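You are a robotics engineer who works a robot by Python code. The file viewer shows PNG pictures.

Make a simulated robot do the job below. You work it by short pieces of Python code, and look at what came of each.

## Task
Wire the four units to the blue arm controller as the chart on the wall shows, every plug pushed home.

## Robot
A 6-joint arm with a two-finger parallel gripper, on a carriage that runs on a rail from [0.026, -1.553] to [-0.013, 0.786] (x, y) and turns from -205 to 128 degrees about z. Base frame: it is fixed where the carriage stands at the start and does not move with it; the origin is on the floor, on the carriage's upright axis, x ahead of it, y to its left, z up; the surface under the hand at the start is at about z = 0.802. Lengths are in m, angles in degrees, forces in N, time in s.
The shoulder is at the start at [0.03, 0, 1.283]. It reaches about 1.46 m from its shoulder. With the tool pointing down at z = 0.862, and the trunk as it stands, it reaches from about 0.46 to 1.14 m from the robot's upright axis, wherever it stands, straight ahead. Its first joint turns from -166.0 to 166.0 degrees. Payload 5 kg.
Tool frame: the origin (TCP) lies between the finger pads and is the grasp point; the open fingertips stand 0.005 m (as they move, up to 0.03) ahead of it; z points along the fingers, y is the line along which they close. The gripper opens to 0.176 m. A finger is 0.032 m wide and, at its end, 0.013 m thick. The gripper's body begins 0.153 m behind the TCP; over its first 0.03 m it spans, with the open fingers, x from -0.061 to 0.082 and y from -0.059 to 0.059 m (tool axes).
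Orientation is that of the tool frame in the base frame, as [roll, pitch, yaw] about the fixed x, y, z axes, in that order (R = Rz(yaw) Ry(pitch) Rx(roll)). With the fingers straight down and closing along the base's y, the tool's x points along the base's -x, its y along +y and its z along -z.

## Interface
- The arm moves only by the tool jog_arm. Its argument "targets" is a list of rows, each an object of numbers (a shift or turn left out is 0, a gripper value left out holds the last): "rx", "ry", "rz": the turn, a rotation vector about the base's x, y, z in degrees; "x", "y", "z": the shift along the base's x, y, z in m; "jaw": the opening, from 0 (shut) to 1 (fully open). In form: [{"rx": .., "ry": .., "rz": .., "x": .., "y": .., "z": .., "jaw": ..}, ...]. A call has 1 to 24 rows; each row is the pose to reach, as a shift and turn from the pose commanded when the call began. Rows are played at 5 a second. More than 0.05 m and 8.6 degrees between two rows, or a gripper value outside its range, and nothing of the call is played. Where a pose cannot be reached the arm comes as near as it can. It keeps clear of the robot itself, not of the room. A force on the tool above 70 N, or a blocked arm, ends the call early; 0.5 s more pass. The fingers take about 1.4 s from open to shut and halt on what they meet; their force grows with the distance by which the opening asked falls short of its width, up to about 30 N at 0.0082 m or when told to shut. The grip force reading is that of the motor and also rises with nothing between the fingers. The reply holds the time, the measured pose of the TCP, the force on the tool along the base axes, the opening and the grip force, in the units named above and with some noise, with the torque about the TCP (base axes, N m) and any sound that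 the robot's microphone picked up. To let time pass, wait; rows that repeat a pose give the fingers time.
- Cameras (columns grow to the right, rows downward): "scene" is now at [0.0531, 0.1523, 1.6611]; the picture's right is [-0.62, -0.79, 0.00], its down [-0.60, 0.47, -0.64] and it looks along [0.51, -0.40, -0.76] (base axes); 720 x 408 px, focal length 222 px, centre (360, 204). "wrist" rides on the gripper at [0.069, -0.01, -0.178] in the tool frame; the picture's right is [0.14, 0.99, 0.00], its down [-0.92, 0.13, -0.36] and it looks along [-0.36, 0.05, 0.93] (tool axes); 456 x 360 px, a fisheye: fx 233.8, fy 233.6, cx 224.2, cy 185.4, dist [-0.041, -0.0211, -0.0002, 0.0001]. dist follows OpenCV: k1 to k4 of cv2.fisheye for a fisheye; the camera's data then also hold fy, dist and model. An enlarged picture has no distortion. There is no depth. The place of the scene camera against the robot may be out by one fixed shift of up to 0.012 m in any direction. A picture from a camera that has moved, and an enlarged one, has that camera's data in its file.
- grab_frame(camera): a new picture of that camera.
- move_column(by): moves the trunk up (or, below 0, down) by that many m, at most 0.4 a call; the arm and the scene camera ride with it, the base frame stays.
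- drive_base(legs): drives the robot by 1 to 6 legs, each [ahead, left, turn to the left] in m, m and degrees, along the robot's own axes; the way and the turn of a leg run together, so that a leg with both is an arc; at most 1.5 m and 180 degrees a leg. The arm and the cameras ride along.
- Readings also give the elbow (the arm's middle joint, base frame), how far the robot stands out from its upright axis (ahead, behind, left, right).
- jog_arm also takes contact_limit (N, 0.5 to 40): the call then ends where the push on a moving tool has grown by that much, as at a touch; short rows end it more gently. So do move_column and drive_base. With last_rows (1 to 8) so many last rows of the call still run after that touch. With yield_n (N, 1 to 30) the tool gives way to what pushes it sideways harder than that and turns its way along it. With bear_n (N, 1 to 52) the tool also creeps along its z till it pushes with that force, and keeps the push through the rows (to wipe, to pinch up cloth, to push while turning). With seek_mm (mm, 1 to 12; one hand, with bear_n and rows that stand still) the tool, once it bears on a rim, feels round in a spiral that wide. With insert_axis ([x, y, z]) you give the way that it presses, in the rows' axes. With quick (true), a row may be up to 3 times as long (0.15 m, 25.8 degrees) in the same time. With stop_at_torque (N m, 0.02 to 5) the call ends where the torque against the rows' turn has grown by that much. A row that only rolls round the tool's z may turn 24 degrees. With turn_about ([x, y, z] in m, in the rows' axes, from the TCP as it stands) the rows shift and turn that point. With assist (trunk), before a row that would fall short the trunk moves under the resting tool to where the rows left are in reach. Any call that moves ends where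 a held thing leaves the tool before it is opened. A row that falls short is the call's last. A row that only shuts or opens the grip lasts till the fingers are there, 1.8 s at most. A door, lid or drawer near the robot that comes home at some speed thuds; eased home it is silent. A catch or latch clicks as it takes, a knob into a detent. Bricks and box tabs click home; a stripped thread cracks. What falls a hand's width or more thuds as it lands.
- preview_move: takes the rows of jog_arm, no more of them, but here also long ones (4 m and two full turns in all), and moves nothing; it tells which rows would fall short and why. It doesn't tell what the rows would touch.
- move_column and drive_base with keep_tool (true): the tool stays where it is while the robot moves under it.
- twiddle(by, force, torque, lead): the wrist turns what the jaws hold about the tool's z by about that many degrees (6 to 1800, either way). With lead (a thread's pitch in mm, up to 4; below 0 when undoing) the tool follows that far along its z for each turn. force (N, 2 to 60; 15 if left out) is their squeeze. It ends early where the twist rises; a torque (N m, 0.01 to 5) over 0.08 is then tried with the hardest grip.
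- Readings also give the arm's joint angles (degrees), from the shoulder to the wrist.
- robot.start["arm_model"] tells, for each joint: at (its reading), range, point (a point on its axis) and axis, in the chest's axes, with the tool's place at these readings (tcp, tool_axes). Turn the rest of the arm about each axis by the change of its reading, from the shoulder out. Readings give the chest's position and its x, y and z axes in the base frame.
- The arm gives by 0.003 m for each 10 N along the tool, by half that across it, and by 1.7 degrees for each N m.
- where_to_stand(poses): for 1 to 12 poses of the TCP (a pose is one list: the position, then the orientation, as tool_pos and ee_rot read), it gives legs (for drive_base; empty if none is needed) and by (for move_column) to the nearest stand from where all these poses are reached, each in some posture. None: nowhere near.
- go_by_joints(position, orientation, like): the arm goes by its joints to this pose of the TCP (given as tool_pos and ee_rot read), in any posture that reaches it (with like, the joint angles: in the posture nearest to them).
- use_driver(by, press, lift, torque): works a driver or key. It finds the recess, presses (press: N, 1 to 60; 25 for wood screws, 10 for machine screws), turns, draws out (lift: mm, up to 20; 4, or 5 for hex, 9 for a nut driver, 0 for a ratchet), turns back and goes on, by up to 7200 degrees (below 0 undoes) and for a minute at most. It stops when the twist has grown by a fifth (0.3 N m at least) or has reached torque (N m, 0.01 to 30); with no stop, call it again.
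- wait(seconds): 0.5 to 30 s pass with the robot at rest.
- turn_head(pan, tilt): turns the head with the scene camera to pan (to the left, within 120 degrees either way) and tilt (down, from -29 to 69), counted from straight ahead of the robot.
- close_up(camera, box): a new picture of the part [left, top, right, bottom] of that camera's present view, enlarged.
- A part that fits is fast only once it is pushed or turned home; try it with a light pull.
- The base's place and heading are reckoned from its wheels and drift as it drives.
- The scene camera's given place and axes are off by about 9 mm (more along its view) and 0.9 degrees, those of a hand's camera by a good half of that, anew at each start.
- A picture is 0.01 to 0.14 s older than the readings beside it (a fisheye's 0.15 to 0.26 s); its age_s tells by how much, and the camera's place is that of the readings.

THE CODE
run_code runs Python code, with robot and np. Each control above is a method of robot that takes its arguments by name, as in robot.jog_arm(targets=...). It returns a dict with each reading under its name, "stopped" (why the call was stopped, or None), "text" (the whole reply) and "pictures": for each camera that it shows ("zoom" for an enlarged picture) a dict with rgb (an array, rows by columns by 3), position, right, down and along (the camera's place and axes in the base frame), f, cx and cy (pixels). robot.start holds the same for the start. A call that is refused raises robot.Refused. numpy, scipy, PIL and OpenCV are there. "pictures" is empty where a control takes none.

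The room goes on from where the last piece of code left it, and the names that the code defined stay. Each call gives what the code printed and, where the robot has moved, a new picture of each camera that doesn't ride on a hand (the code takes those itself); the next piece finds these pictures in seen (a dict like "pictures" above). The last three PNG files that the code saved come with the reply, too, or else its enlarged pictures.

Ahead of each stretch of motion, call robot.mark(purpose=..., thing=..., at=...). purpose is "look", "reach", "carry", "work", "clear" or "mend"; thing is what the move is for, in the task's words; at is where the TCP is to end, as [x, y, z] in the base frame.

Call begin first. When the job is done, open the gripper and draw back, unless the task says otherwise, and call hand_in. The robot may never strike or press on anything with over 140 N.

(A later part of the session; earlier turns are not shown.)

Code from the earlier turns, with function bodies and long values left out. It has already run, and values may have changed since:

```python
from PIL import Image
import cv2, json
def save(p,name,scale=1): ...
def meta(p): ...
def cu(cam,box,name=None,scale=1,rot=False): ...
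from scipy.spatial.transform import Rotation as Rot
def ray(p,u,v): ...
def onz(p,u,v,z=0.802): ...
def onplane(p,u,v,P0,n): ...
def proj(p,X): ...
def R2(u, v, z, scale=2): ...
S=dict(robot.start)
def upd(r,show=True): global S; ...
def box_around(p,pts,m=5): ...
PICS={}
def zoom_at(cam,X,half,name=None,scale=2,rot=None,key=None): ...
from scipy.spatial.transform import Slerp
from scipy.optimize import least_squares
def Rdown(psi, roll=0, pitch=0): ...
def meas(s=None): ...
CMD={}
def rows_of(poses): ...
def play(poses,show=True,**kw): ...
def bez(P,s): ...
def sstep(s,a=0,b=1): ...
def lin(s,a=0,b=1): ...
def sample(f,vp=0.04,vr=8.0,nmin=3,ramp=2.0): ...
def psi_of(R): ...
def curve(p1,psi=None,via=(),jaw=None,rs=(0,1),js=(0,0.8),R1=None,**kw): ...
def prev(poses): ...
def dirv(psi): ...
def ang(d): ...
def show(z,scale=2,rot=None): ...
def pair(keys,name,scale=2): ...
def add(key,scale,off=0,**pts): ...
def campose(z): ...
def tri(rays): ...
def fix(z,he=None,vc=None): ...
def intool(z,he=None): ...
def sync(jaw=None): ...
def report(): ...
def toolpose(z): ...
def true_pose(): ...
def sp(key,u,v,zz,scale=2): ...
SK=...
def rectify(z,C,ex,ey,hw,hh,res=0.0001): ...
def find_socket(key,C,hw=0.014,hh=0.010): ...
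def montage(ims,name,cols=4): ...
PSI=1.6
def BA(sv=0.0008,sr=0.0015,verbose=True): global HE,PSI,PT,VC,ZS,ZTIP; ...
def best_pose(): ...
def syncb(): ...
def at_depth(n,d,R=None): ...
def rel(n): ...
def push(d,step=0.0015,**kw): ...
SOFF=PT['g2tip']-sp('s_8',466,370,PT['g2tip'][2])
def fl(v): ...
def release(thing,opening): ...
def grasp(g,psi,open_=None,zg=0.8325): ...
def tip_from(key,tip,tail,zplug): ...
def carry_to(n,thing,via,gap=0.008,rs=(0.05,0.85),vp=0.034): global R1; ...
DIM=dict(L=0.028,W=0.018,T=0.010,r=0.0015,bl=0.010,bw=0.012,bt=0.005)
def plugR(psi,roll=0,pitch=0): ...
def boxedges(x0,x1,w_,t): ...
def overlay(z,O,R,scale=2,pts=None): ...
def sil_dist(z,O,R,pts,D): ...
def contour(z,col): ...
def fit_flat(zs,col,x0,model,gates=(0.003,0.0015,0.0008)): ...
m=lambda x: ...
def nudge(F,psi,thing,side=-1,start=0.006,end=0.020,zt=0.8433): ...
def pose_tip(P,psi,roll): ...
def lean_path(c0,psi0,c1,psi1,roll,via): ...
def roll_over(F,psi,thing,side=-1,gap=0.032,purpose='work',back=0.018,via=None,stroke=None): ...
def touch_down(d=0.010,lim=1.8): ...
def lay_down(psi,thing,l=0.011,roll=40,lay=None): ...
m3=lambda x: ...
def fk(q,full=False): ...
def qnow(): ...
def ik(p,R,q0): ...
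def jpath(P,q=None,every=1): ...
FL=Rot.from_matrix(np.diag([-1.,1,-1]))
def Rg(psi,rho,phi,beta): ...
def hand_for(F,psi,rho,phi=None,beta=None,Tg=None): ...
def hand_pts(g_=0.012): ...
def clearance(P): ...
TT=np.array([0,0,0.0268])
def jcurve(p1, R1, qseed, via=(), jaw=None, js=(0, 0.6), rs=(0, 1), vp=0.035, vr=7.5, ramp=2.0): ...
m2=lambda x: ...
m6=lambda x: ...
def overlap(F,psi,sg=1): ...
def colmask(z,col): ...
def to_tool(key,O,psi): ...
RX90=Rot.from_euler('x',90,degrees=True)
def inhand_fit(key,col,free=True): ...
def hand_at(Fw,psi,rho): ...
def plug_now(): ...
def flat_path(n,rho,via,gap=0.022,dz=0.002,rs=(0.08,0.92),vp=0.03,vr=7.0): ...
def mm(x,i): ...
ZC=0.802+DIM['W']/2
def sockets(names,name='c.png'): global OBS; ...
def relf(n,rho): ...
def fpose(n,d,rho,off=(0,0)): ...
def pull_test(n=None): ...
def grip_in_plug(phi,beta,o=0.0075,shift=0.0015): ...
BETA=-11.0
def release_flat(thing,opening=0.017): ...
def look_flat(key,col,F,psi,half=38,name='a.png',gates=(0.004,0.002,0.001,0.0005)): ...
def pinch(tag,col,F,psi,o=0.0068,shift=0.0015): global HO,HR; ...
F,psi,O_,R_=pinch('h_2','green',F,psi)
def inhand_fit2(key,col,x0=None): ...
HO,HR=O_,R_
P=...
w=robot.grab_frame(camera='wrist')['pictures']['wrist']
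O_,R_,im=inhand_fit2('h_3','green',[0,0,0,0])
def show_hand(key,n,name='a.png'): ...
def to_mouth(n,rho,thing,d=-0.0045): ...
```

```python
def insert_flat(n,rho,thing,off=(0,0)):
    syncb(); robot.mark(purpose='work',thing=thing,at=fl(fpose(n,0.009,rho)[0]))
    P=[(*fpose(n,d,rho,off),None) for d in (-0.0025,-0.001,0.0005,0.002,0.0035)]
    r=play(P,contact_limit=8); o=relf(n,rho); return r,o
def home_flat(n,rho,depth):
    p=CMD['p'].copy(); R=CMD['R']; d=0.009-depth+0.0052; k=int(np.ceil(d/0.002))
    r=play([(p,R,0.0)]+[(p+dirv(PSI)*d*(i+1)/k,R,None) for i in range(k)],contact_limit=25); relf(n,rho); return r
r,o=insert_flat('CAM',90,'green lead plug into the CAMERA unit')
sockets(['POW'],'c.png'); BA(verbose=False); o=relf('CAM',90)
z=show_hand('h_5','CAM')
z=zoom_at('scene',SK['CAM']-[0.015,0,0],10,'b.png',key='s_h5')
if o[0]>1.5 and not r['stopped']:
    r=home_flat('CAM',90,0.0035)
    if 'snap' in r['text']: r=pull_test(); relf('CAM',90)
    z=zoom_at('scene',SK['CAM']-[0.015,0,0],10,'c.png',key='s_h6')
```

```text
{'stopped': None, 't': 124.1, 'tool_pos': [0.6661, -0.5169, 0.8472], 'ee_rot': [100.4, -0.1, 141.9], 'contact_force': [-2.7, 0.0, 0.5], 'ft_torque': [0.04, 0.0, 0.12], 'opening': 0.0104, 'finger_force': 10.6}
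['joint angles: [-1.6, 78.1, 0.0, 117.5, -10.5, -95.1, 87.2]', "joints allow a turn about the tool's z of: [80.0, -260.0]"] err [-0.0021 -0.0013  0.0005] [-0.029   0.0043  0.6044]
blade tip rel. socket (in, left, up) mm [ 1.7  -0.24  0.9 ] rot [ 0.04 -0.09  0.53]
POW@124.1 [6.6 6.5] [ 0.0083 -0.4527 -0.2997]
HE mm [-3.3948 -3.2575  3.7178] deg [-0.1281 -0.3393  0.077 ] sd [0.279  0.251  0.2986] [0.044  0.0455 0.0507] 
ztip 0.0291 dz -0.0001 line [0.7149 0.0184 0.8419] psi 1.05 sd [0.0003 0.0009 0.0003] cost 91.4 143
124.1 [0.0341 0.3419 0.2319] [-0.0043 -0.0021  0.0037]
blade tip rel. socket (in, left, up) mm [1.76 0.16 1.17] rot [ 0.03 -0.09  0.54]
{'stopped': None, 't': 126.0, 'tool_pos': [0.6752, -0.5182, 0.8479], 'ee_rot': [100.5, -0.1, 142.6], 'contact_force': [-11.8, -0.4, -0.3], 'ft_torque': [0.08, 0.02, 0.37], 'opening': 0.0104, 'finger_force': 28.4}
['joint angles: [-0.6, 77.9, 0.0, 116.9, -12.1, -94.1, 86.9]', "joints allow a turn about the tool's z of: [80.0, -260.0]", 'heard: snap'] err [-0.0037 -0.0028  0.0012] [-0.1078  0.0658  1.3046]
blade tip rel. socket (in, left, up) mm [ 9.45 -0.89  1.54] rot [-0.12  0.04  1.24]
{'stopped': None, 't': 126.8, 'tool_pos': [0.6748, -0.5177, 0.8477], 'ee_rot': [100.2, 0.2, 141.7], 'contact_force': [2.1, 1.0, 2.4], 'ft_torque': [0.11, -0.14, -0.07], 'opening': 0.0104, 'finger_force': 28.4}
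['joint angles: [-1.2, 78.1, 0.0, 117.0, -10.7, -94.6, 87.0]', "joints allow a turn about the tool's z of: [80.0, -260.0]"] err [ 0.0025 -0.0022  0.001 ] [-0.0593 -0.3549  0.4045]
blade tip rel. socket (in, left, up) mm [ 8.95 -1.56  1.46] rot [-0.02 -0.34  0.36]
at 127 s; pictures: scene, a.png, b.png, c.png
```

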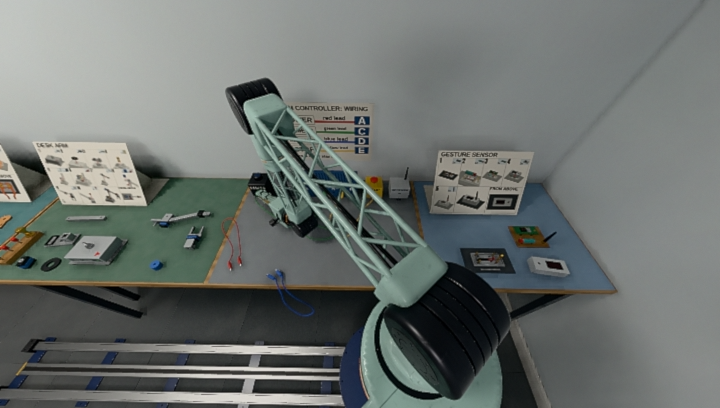

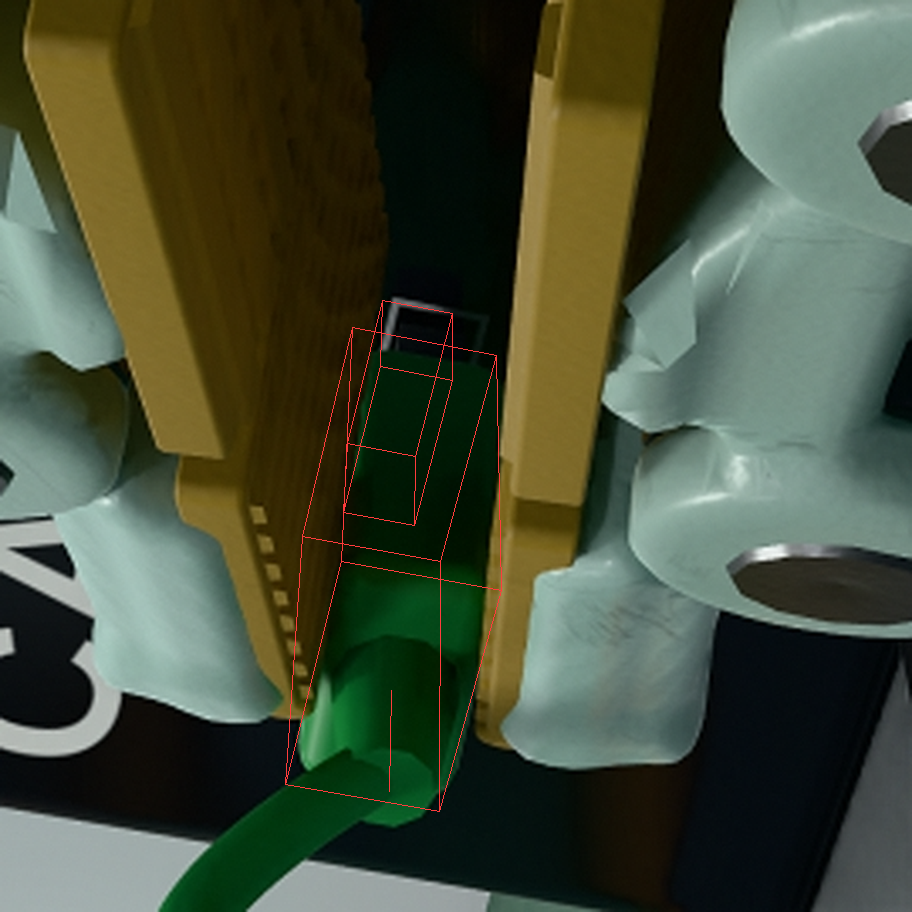

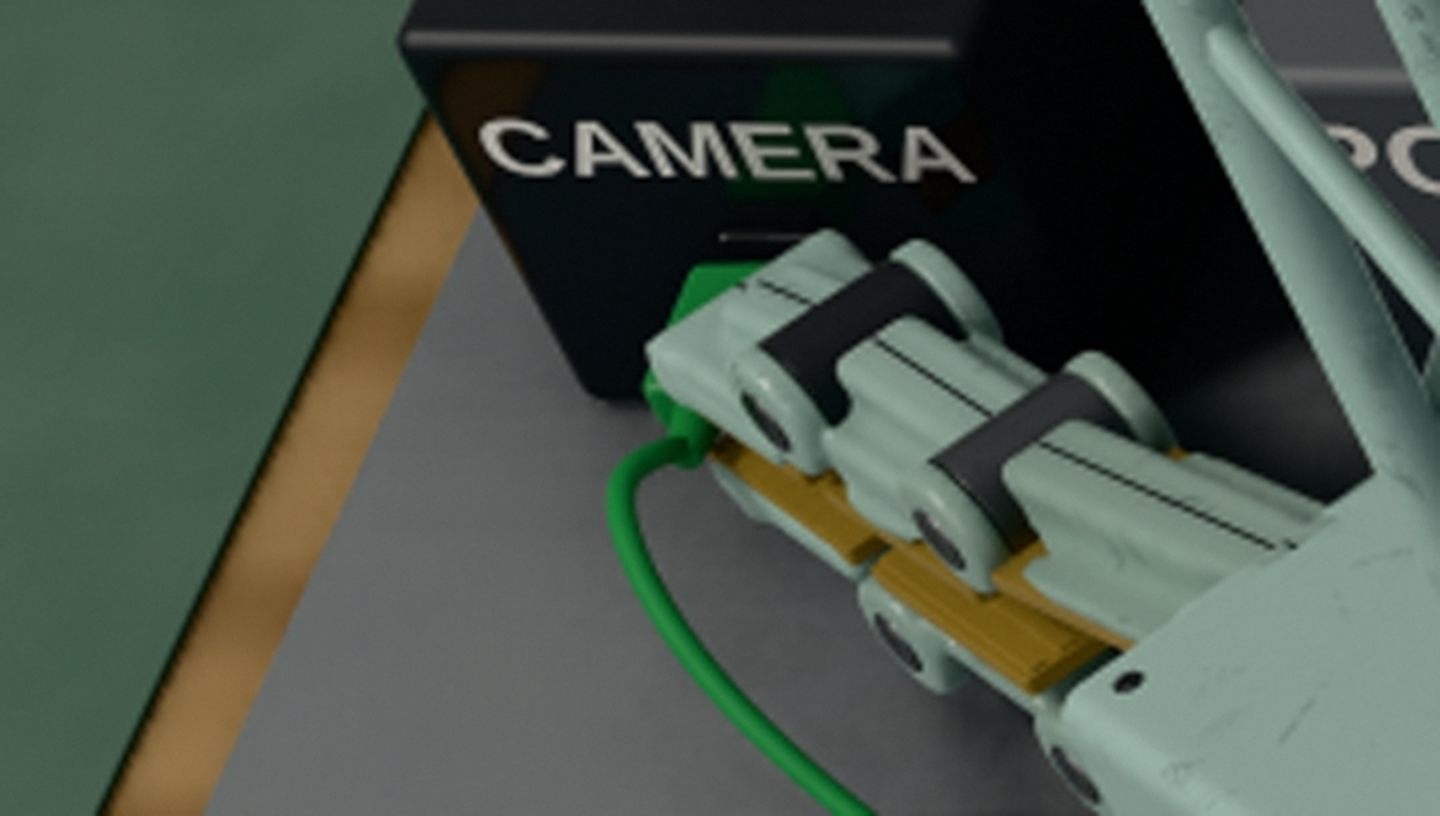

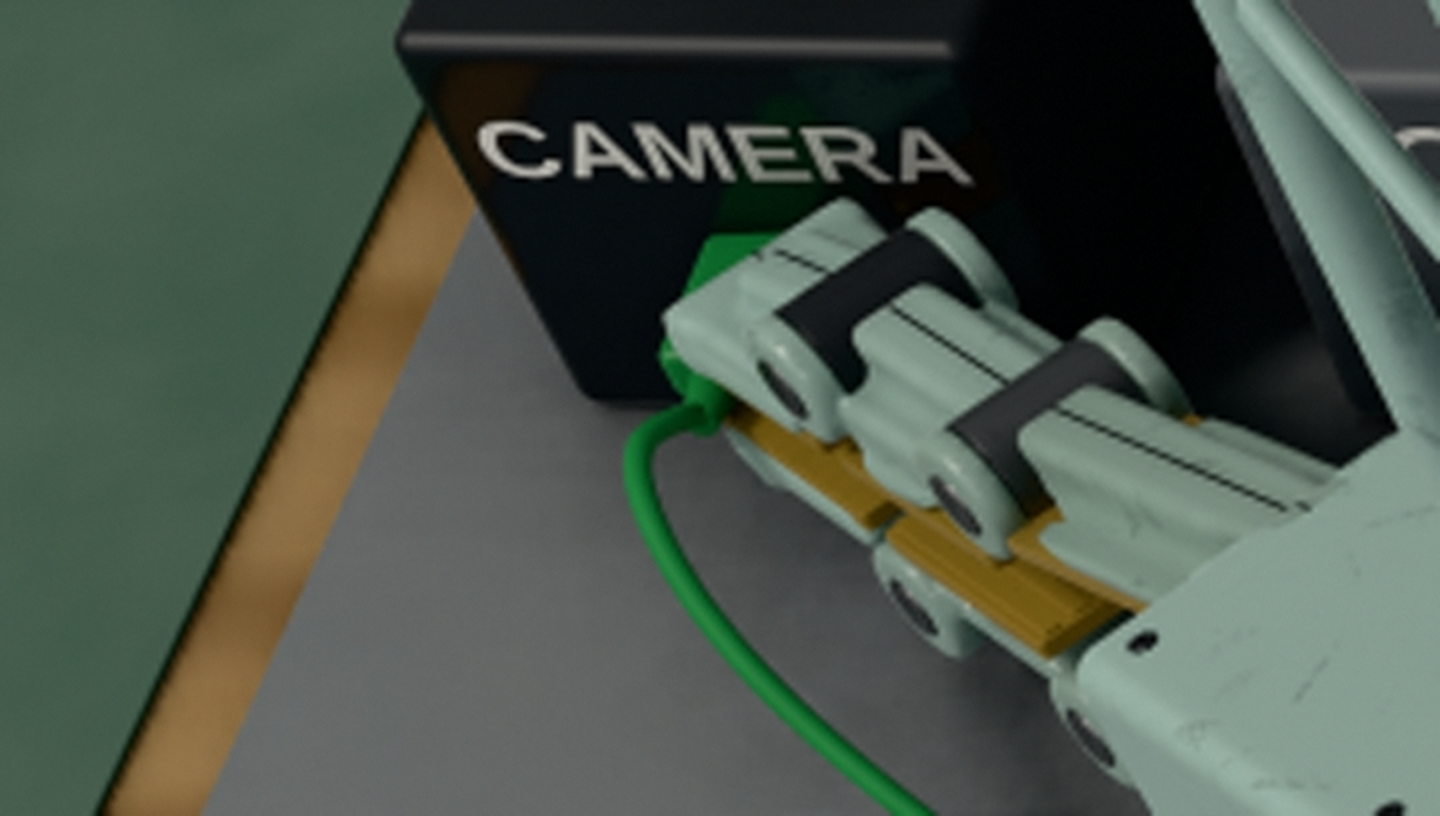

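```python
r=release_flat('green lead plug in the CAMERA unit'); sync()
z=zoom_at('scene',SK['CAM']-[0.015,0,0],10,'c.png',key='s_h7')
z=zoom_at('scene',[0.29,-0.685,0.81],16,None,key='s_b0'); zz={**z,'position':z['position']+SOFF}
def so(key,u,v,h): return sp(key,u,v,h)+SOFF
BL={}; im=None
for n,tip,tail in (('a',(568,17),(655,118)),('b',(447,76),(577,151))):
    a=so('s_blue',*tip,0.816); c=so('s_blue',*tail,0.8105); ps=ang(a-c); f0=a-0.009*dirv(ps)
    x,sel,e=fit_flat([zz],'blue',[f0[0],f0[1],ps],m2); BL[n]=x; print(n,f0,ps,x,e)
overlay(zz,*m2(BL['a'])[:2]).save('a.png')
print('edge',so('s_blue',300,222,0.802),so('s_blue',1100,238,0.802))
z=zoom_at('scene',[0.52,-0.88,0.81],36,'b.png',key='s_b1')
```

```text
{'stopped': None, 't': 128.4, 'tool_pos': [0.6565, -0.5349, 0.8485], 'ee_rot': [100.5, 0.0, 141.6], 'contact_force': [-0.6, -0.6, 0.1], 'ft_torque': [0.02, 0.0, 0.01], 'opening': 0.0171, 'finger_force': 0.1}
['joint angles: [-0.9, 78.3, 0.0, 119.8, -11.0, -97.2, 86.8]', "joints allow a turn about the tool's z of: [80.0, -250.0]"] err [-0.002  -0.001   0.0001] [-0.1695 -0.0115  0.3045]
a [ 0.3056 -0.6768  0.816 ] 48.56822946442621 [ 0.3064 -0.676  49.5229] 0.08221489300304483
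b [ 0.2879 -0.646   0.816 ] 65.33017381403171 [ 0.2876 -0.6465 65.6233] 0.10411982833316774
edge [ 0.2508 -0.6006  0.802 ] [ 0.2518 -0.8438  0.802 ]
at 128 s; pictures: scene, c.png, a.png, b.png
```

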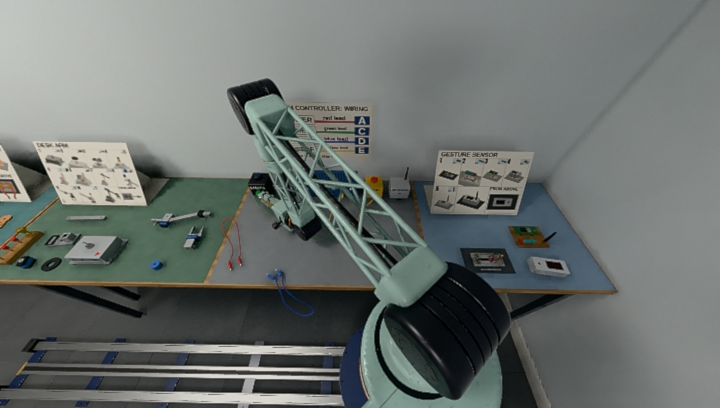

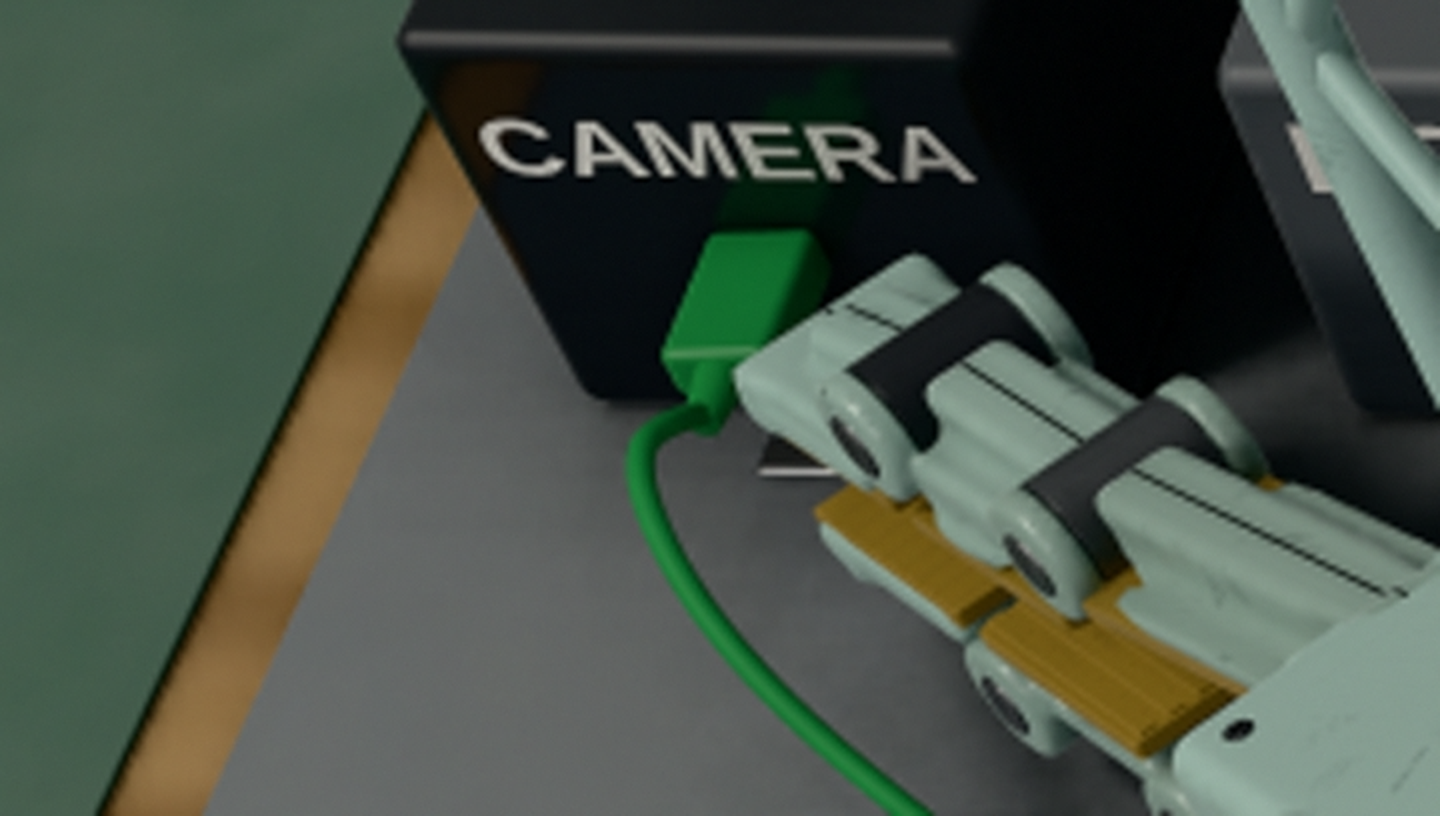

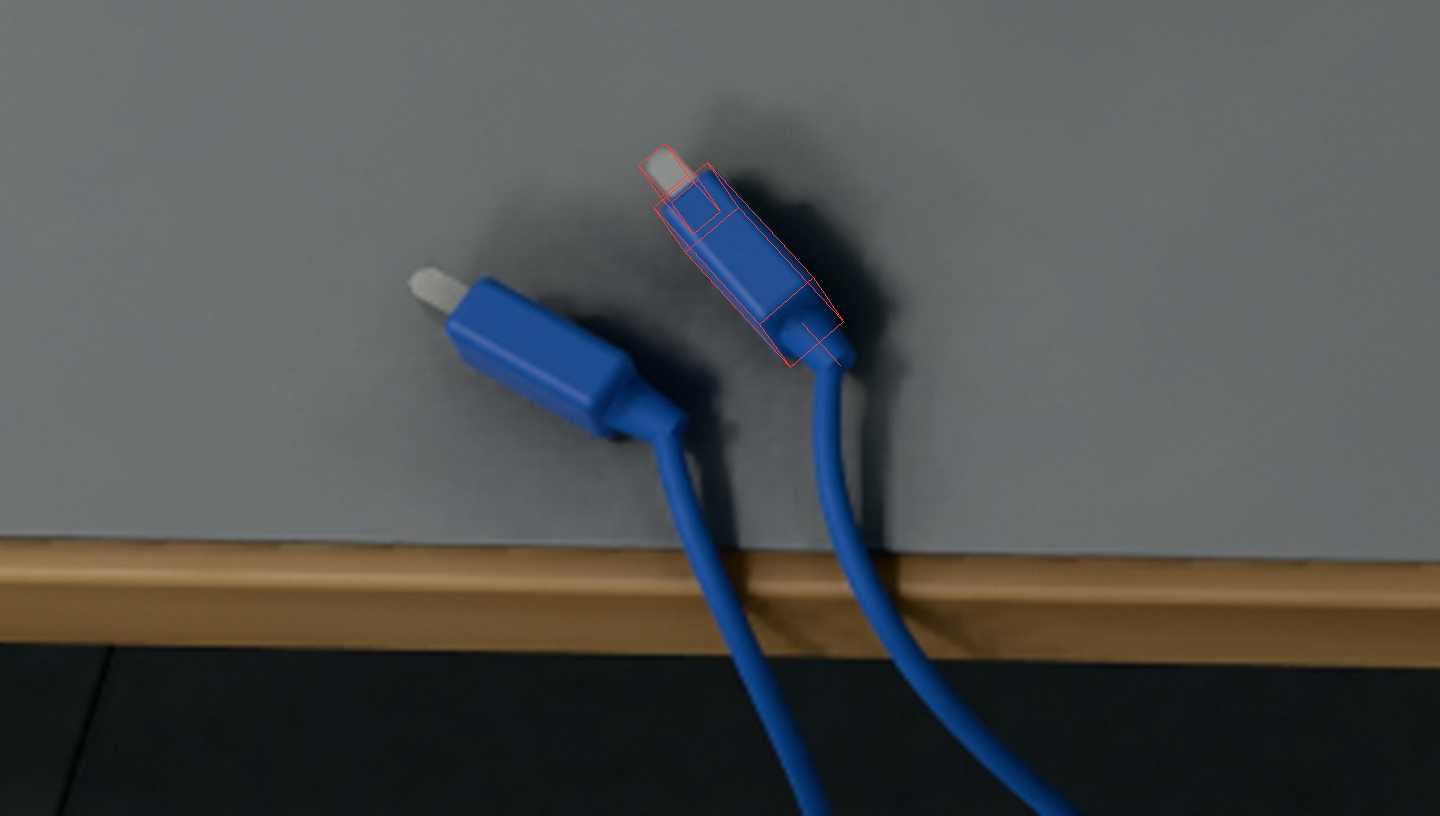

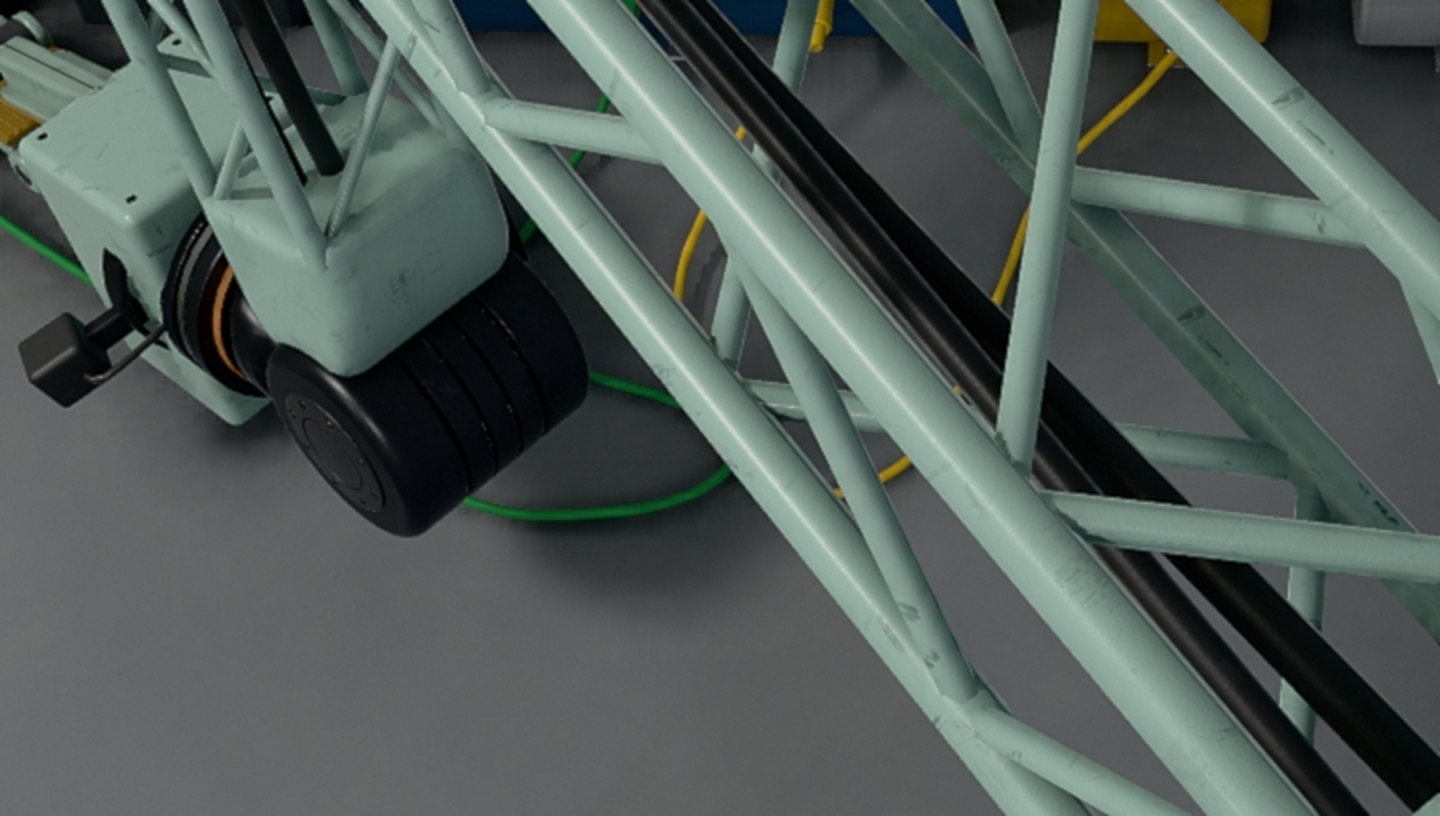

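```python
def grip_in_plug(phi,beta,o=0.0068,ec=None):
    # ec: the pad's middle, across the finger, from the plug's rear top corner
    f=np.radians(phi); b=np.radians(abs(beta)); sg=np.sign(beta)
    zz=np.array([np.sin(f),0,-np.cos(f)]); e=np.array([np.cos(f),0,np.sin(f)])
    if ec is None: ec=max(0.0058,-0.0105*np.cos(f)-0.0065*np.sin(f)+0.0165)
    K=np.array([-0.028,-0.005*sg,0.0085]); E0=K+o*zz+ec*e
    g_=0.010*np.cos(b)+o*np.sin(b)
    return E0-Rg(0,0,phi,beta).apply([0,-sg*g_/2,0.0268]),g_,E0+0.016*e,E0-0.016*e
PHI=77; BETA=11.5; print(grip_in_plug(PHI,BETA))
Fa=np.r_[BL['a'][:2],ZC]; psa=BL['a'][2]; Fb=np.r_[BL['b'][:2],ZC]; psb=BL['b'][2]
def dense_pts(g_=0.012):
    D=hand_pts(g_); l=np.linspace
    D['cam']=np.array([[x,y,z] for x in l(.055,.097,4) for y in l(-.03,.008,4) for z in l(-.17,-.215,4)])
    D['body']=np.r_[D['body'],[[x,y,z] for x in(-.043,.043) for y in l(-.057,.057,7) for z in l(-.153,-.235,5)]]
    return D
def edge_clear(P):
    out={}
    for p,R,_ in P:
        for k,V in dense_pts().items():
            W=p+R.apply(V); d=np.maximum(0.245-W[:,0],W[:,2]-0.802).min(); out[k]=min(out.get(k,9),d)
    print({k:round(v*1e3) for k,v in out.items()},'mm from the table')
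pa,Ra=hand_for(Fa,psa,0); edge_clear([(pa,Ra,0)])
for k,V in dense_pts().items(): W=pa+Ra.apply(V); print(k,W.min(0),W.max(0))
pd,Rd=hand_for(SK['D'],PSI,-90); clearance([(pd,Rd,0)])
for k,V in dense_pts().items(): W=pd+Rd.apply(V); print(k,W.min(0),W.max(0))
pb,Rb=hand_for(Fb,psb,0,45,11); pr,Rr=hand_for(SK['REC'],PSI,-90,45,11)
c0=list(S['chest position'])
for dy in (-0.22,-0.28,-0.34,-0.38):
    S['chest position']=[c0[0]-dy*0.0167,c0[1]+dy,c0[2]]
    print(dy,[ik(p,R,np.array(q,float)).round().astype(int).tolist() for p,R,q in [(pa,Ra,[-30,80,125,10,-100,0]),(pa+[0,0,0.08],Ra,[-30,80,125,10,-100,0]),(pd,Rd,[-25,78,100,70,-85,-90]),(pb,Rb,[-30,65,135,0,-65,0]),(pr,Rr,[-15,78,115,100,-85,-90]),(np.array([0.68,-0.614,0.87]),Rdown(0),[-15,60,80,0,30,50])]])
S['chest position']=c0
```

```text
(array([-0.0463, -0.0049,  0.0207]), np.float64(0.011154949000245237), array([-0.016 , -0.005 ,  0.0302]), array([-0.0232, -0.005 , -0.001 ]))
{'body': 17, 'cam': 26, 'wrist': 56, 'finger': 7} mm from the table
body [ 0.1097 -0.9562  0.8056] [ 0.2665 -0.8087  0.9436]
cam [ 0.1583 -0.9296  0.7729] [ 0.2186 -0.8653  0.8254]
wrist [ 0.0406 -1.0756  0.827 ] [ 0.2059 -0.9264  0.9832]
finger [ 0.1993 -0.8206  0.8087] [ 0.3121 -0.6784  0.8725]
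{'body': [16.0, 171.0, 287.0], 'cam': [68.0, 211.0, 325.0], 'wrist': [34.0, 303.0, 420.0], 'finger': [13.0, 13.0, 128.0]} (table, boxes, wall mm)
body [ 0.4175 -0.8721  0.8185] [ 0.5426 -0.7351  0.9534]
cam [ 0.4407 -0.9051  0.8728] [ 0.4999 -0.8534  0.919 ]
wrist [ 0.2842 -0.8532  0.836 ] [ 0.4103 -0.6979  0.9911]
finger [ 0.5618 -0.8656  0.8151] [ 0.7023 -0.8041  0.902 ]
-0.22 [[-38, 86, 136, 18, -117, 15], [-38, 78, 142, 18, -116, 15], [-23, 77, 106, 74, -79, -87], [-27, 64, 136, -11, -66, 5], [-7, 78, 115, 88, -79, -77], [-10, 67, 68, 0, 46, 50]]
-0.28 [[-40, 82, 131, 19, -109, 13], [-40, 75, 137, 19, -107, 13], [-25, 77, 99, 78, -78, -93], [-29, 63, 130, -10, -59, 8], [-11, 77, 110, 93, -79, -82], [-12, 71, 57, 0, 52, 52]]
-0.34 [[-41, 80, 125, 20, -101, 11], [-41, 73, 131, 19, -99, 10], [-27, 78, 92, 81, -77, -100], [-32, 63, 123, -9, -52, 10], [-14, 77, 105, 97, -79, -88], [-14, 76, 43, 0, 61, 54]]
-0.38 [[-42, 79, 121, 20, -96, 9], [-42, 72, 126, 20, -94, 9], [-28, 79, 86, 83, -76, -104], [-33, 63, 118, -8, -47, 11], [-16, 78, 101, 100, -79, -92], [-16, 83, 27, 0, 70, 55]]
at 128 s; pictures: none, as the robot has not moved
```

```python
import inspect
p=robot.grab_frame(camera='scene')['pictures']['scene']
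Image.fromarray(p['rgb'].astype(np.uint8)).resize((1440,816),Image.LANCZOS).save('a.png')
z=zoom_at('scene',np.array([0.3,-0.64,0.81]),34,'b.png',key='bl_s2')
w=robot.grab_frame(camera='wrist')['pictures']['wrist']
Image.fromarray(w['rgb'].astype(np.uint8)).resize((912,720),Image.LANCZOS).rotate(180).save('c.png')
print(PHI,BETA,Fa,psa,Fb,psb,BL)
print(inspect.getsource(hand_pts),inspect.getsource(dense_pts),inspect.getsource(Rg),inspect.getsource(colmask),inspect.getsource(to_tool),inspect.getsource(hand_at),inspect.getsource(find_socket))
```

```text
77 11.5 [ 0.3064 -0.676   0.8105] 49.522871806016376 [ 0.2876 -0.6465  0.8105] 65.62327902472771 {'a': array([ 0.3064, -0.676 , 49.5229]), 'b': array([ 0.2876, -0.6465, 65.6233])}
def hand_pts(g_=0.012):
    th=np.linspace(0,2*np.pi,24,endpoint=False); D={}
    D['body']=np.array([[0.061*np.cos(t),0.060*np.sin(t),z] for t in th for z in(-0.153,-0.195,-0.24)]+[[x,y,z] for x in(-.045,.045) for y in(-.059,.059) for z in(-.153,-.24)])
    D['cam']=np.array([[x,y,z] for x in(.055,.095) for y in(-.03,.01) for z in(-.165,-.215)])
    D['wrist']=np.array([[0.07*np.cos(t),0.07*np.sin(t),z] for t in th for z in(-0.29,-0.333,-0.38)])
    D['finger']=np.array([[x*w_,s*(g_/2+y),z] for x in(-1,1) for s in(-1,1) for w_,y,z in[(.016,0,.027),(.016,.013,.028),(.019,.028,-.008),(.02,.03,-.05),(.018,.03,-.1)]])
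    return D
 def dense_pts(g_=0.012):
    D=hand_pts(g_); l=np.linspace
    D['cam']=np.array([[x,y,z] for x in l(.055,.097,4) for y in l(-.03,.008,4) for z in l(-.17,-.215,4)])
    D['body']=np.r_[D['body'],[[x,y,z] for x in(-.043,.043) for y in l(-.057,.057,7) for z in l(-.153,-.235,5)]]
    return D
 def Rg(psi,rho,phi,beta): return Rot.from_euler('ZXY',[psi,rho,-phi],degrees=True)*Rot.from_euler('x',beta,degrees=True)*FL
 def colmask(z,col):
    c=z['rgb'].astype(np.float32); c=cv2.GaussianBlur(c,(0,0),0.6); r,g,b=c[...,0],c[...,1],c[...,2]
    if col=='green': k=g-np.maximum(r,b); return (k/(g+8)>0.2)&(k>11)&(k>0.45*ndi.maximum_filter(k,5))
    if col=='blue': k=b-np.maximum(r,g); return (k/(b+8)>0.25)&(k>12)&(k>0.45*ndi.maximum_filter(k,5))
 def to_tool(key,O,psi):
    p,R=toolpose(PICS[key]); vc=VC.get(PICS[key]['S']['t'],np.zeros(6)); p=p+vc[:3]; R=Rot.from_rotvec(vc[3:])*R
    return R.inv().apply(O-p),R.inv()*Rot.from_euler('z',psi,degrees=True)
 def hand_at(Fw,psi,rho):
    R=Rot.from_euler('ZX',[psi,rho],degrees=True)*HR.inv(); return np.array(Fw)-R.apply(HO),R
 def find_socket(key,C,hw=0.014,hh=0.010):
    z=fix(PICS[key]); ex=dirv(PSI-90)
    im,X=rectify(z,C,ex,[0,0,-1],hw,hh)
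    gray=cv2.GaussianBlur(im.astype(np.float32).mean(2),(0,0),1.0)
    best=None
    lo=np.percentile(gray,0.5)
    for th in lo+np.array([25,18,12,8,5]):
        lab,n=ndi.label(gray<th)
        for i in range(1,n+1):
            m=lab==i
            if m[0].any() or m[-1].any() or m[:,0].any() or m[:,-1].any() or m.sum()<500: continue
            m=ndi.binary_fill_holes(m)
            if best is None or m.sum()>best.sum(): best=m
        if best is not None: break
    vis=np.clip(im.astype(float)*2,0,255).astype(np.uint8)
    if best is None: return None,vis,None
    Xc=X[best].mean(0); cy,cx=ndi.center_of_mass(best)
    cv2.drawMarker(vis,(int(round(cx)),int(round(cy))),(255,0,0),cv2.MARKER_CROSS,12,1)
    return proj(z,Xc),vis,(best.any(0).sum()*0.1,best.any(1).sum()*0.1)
at 128 s; pictures: a.png, b.png, c.png
```

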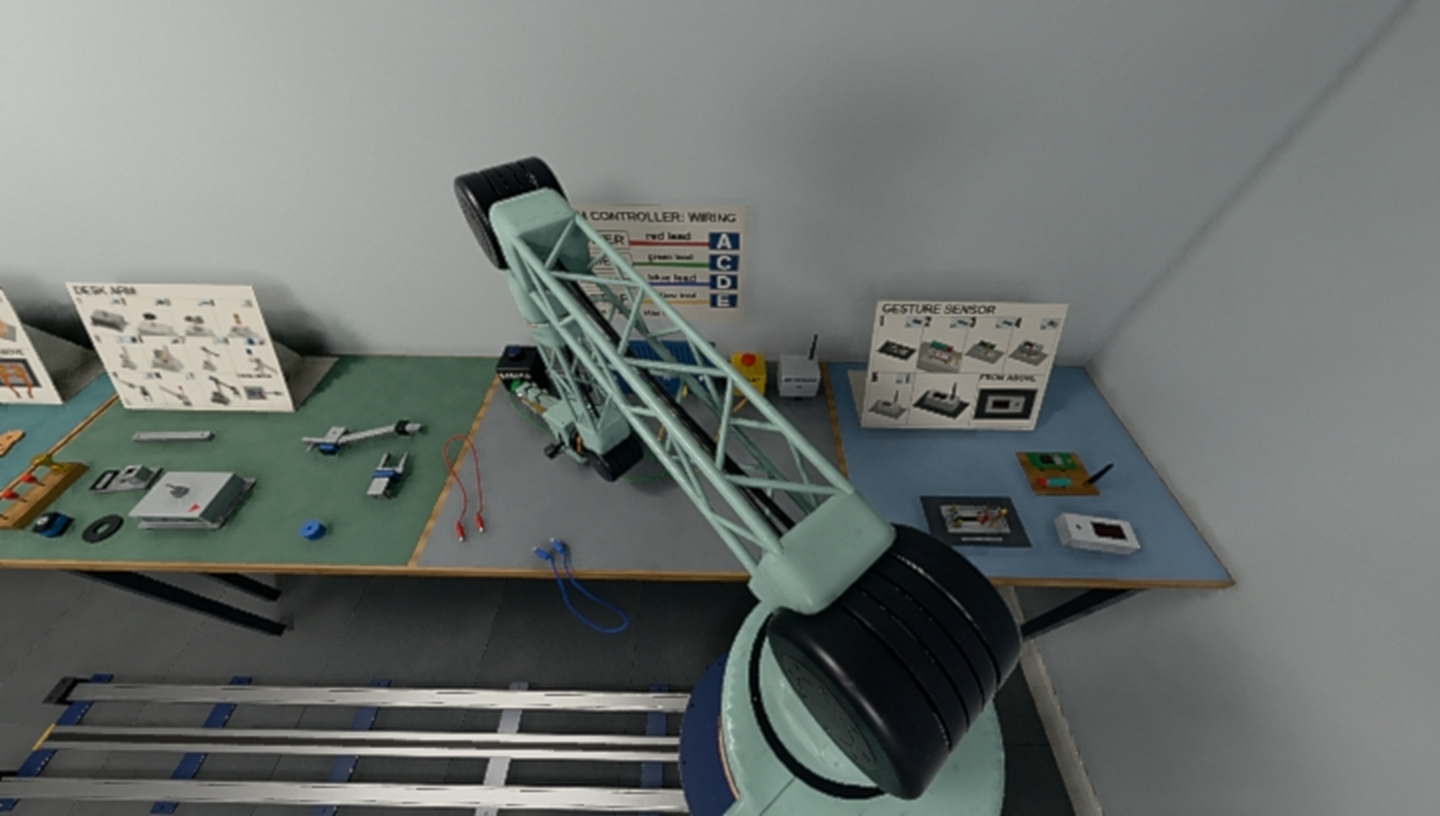

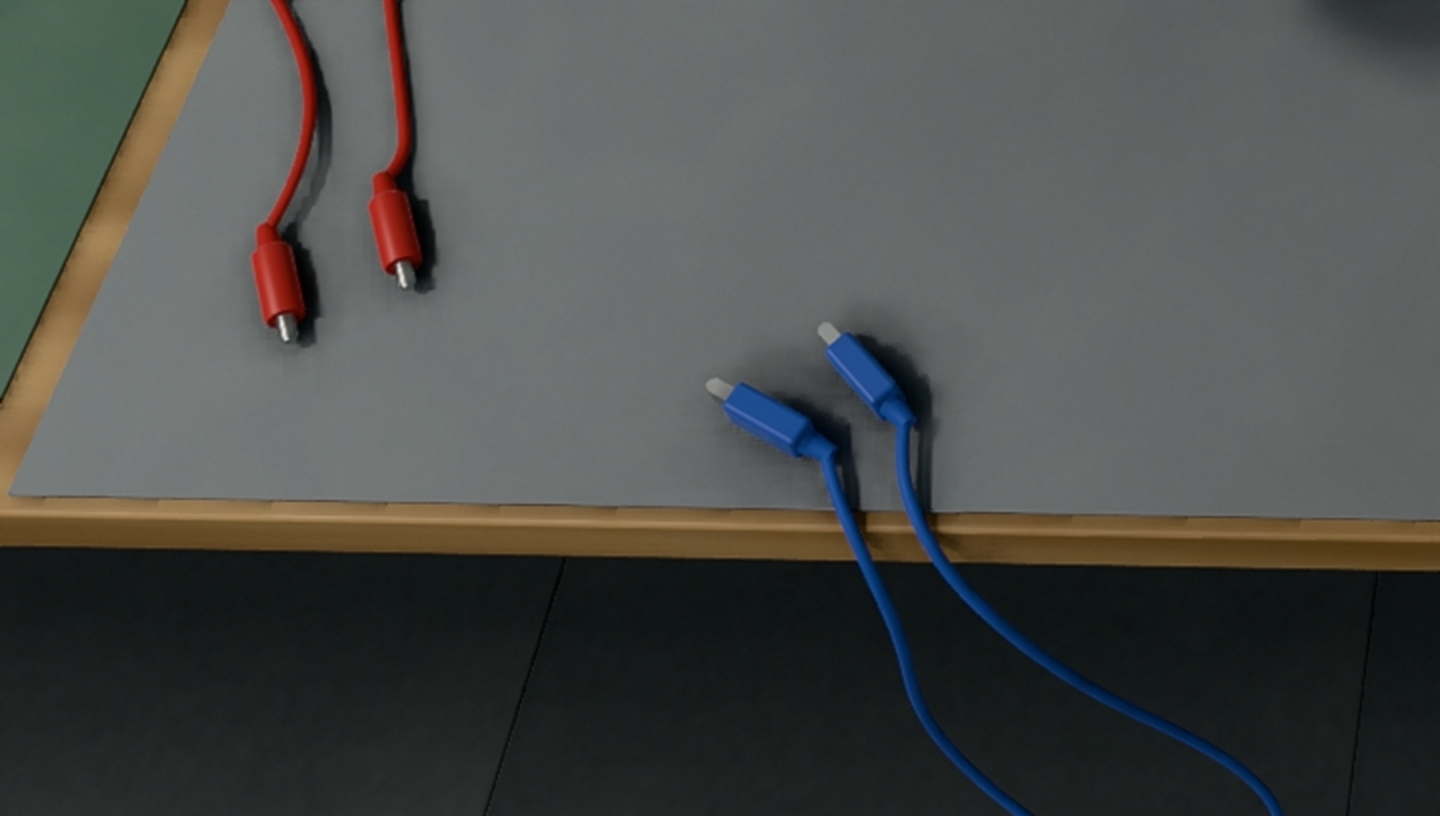

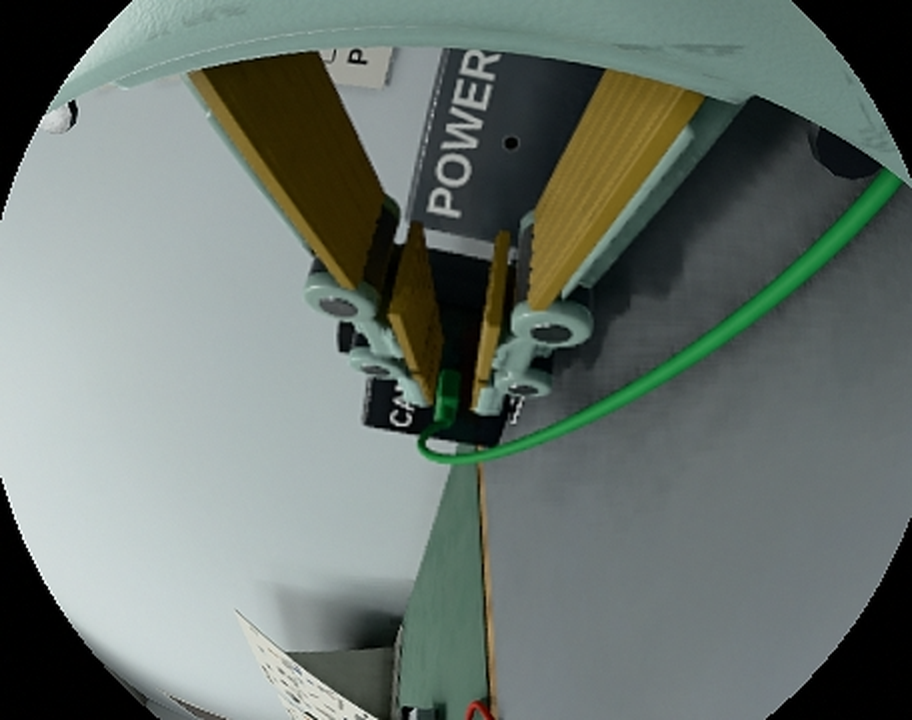

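```python
PHI,BETA=77,11.5
Tg=grip_in_plug(PHI,BETA,0.0068)[0]
pa,Ra=hand_for(Fa,psa,0,Tg=Tg); ph=pa-0.012*Ra.apply([0,0,1])
print(pa,ph,Ra.as_euler('xyz',degrees=True),Ra.apply([0,0,1]),Ra.apply([1,0,0]))
sync()
sl=Slerp([0,1],Rot.concatenate([CMD['R'],Ra]))
pm=np.array([0.50,-0.47,0.97]); Rm=sl(0.45)
a=CMD['p']+CMD['R'].apply(TT)
P=jcurve(pm,Rm,qnow(),via=[a+[-0.005,-0.01,0.13]],rs=(0.25,1.0))
jpath(P); clearance(P); prev(P)
print([fl(p) for p,_,_ in P])
```

```text
[ 0.2801 -0.7143  0.8313] [ 0.2745 -0.7246  0.8339] [ 168.5      77.     -130.4771] [ 0.4682  0.8557 -0.2204] [-0.146  -0.1711 -0.9744]
q0 [ -1.  78. 120. -11. -97.  87.] q1 [ -16.   69.  133.   -1. -102.   50.]
[[  -1   78  120  -11  -97   87]
 [  -1   76  122  -11  -97   87]
 [  -2   73  125  -11  -97   87]
 [  -3   71  127  -10  -98   82]
 [  -5   70  129   -8  -99   76]
 [  -7   69  130   -6 -100   69]
 [  -8   69  131   -4 -101   63]
 [ -11   69  132   -3 -101   57]
 [ -13   69  133   -1 -102   52]
 [ -15   69  133   -1 -102   51]
 [ -16   69  133   -1 -102   50]]
{'body': [24.0, 100.0, 218.0], 'cam': [55.0, 196.0, 316.0], 'wrist': [39.0, 179.0, 295.0], 'finger': [23.0, 20.0, 141.0]} (table, boxes, wall mm)
11 every row is in reach
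[[0.6572414399497065, -0.5349752362433772, 0.8566345893582376], [0.6539564218841042, -0.5356327048745336, 0.8799255665739564], [0.6439656384367831, -0.5336741868495605, 0.9095298818125127], [0.627171191537005, -0.5278787711639272, 0.9336519755488943], [0.6113964226079918, -0.5215197252593625, 0.9469102007738215], [0.595520711642253, -0.5146971847827414, 0.9558031007081285], [0.5778563457541442, -0.5068021059987643, 0.9624292092839176], [0.5561185249602156, -0.49679424994490284, 0.9673840579946371], [0.528274652801833, -0.48364404315022763, 0.9701455522545332], [0.5070567101968646, -0.47342983426345614, 0.9702678281749069], [0.5, -0.47, 0.97]]
at 128 s; pictures: scene
```

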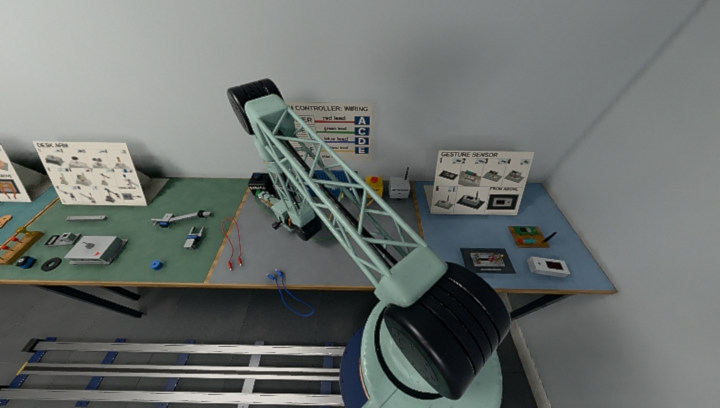

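```python
robot.mark(purpose='clear',thing='green lead plug in CAMERA',at=fl(pm))
r=play(P); report()
# still pictures before the drive, for registering the odometry afterwards
zoom_at('scene',np.array([0.3,-0.64,0.81]),34,None,key='pre_bl')
zoom_at('scene',np.array([0.22,-0.74,0.70]),50,None,key='pre_loop')
zoom_at('scene',SK['REC'],34,None,key='pre_rec')
zoom_at('scene',SK['CAM']+[-0.06,-0.05,0],34,'b.png',key='pre_cam')
p=robot.grab_frame(camera='scene')['pictures']['scene']; PICS['pre_full']=p
Image.fromarray(p['rgb'].astype(np.uint8)).resize((1440,816),Image.LANCZOS).save('a.png')
w=robot.grab_frame(camera='wrist')['pictures']['wrist']
Image.fromarray(w['rgb'].astype(np.uint8)).resize((912,720),Image.LANCZOS).rotate(180).save('c.png')
print(S['stands out'],S['robot x, y, heading'])
```

```text
{'stopped': None, 't': 131.0, 'tool_pos': [0.4993, -0.4738, 0.9701], 'ee_rot': [102.4, 38.9, 153.9], 'contact_force': [-0.4, -0.4, -0.7], 'ft_torque': [0.01, 0.01, 0.02], 'opening': 0.0171, 'finger_force': 0.1}
['joint angles: [-15.8, 68.7, 0.0, 133.7, -0.6, -102.8, 50.2]', "joints allow a turn about the tool's z of: [120.0, -220.0]"] err [-0.0007 -0.0038  0.0001] [-0.2004 -0.2844 -0.2444]
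true [ 0.5    -0.4737  0.97  ] psi -26.16 err mm [-0.0329 -3.6773 -0.0428] deg [-0.122  -0.3018 -0.2406]
[1.468, 0.492, 1.786, 0.568] [0.0181, -1.1647, 39.5]
at 131 s; pictures: scene, b.png, a.png, c.png
```

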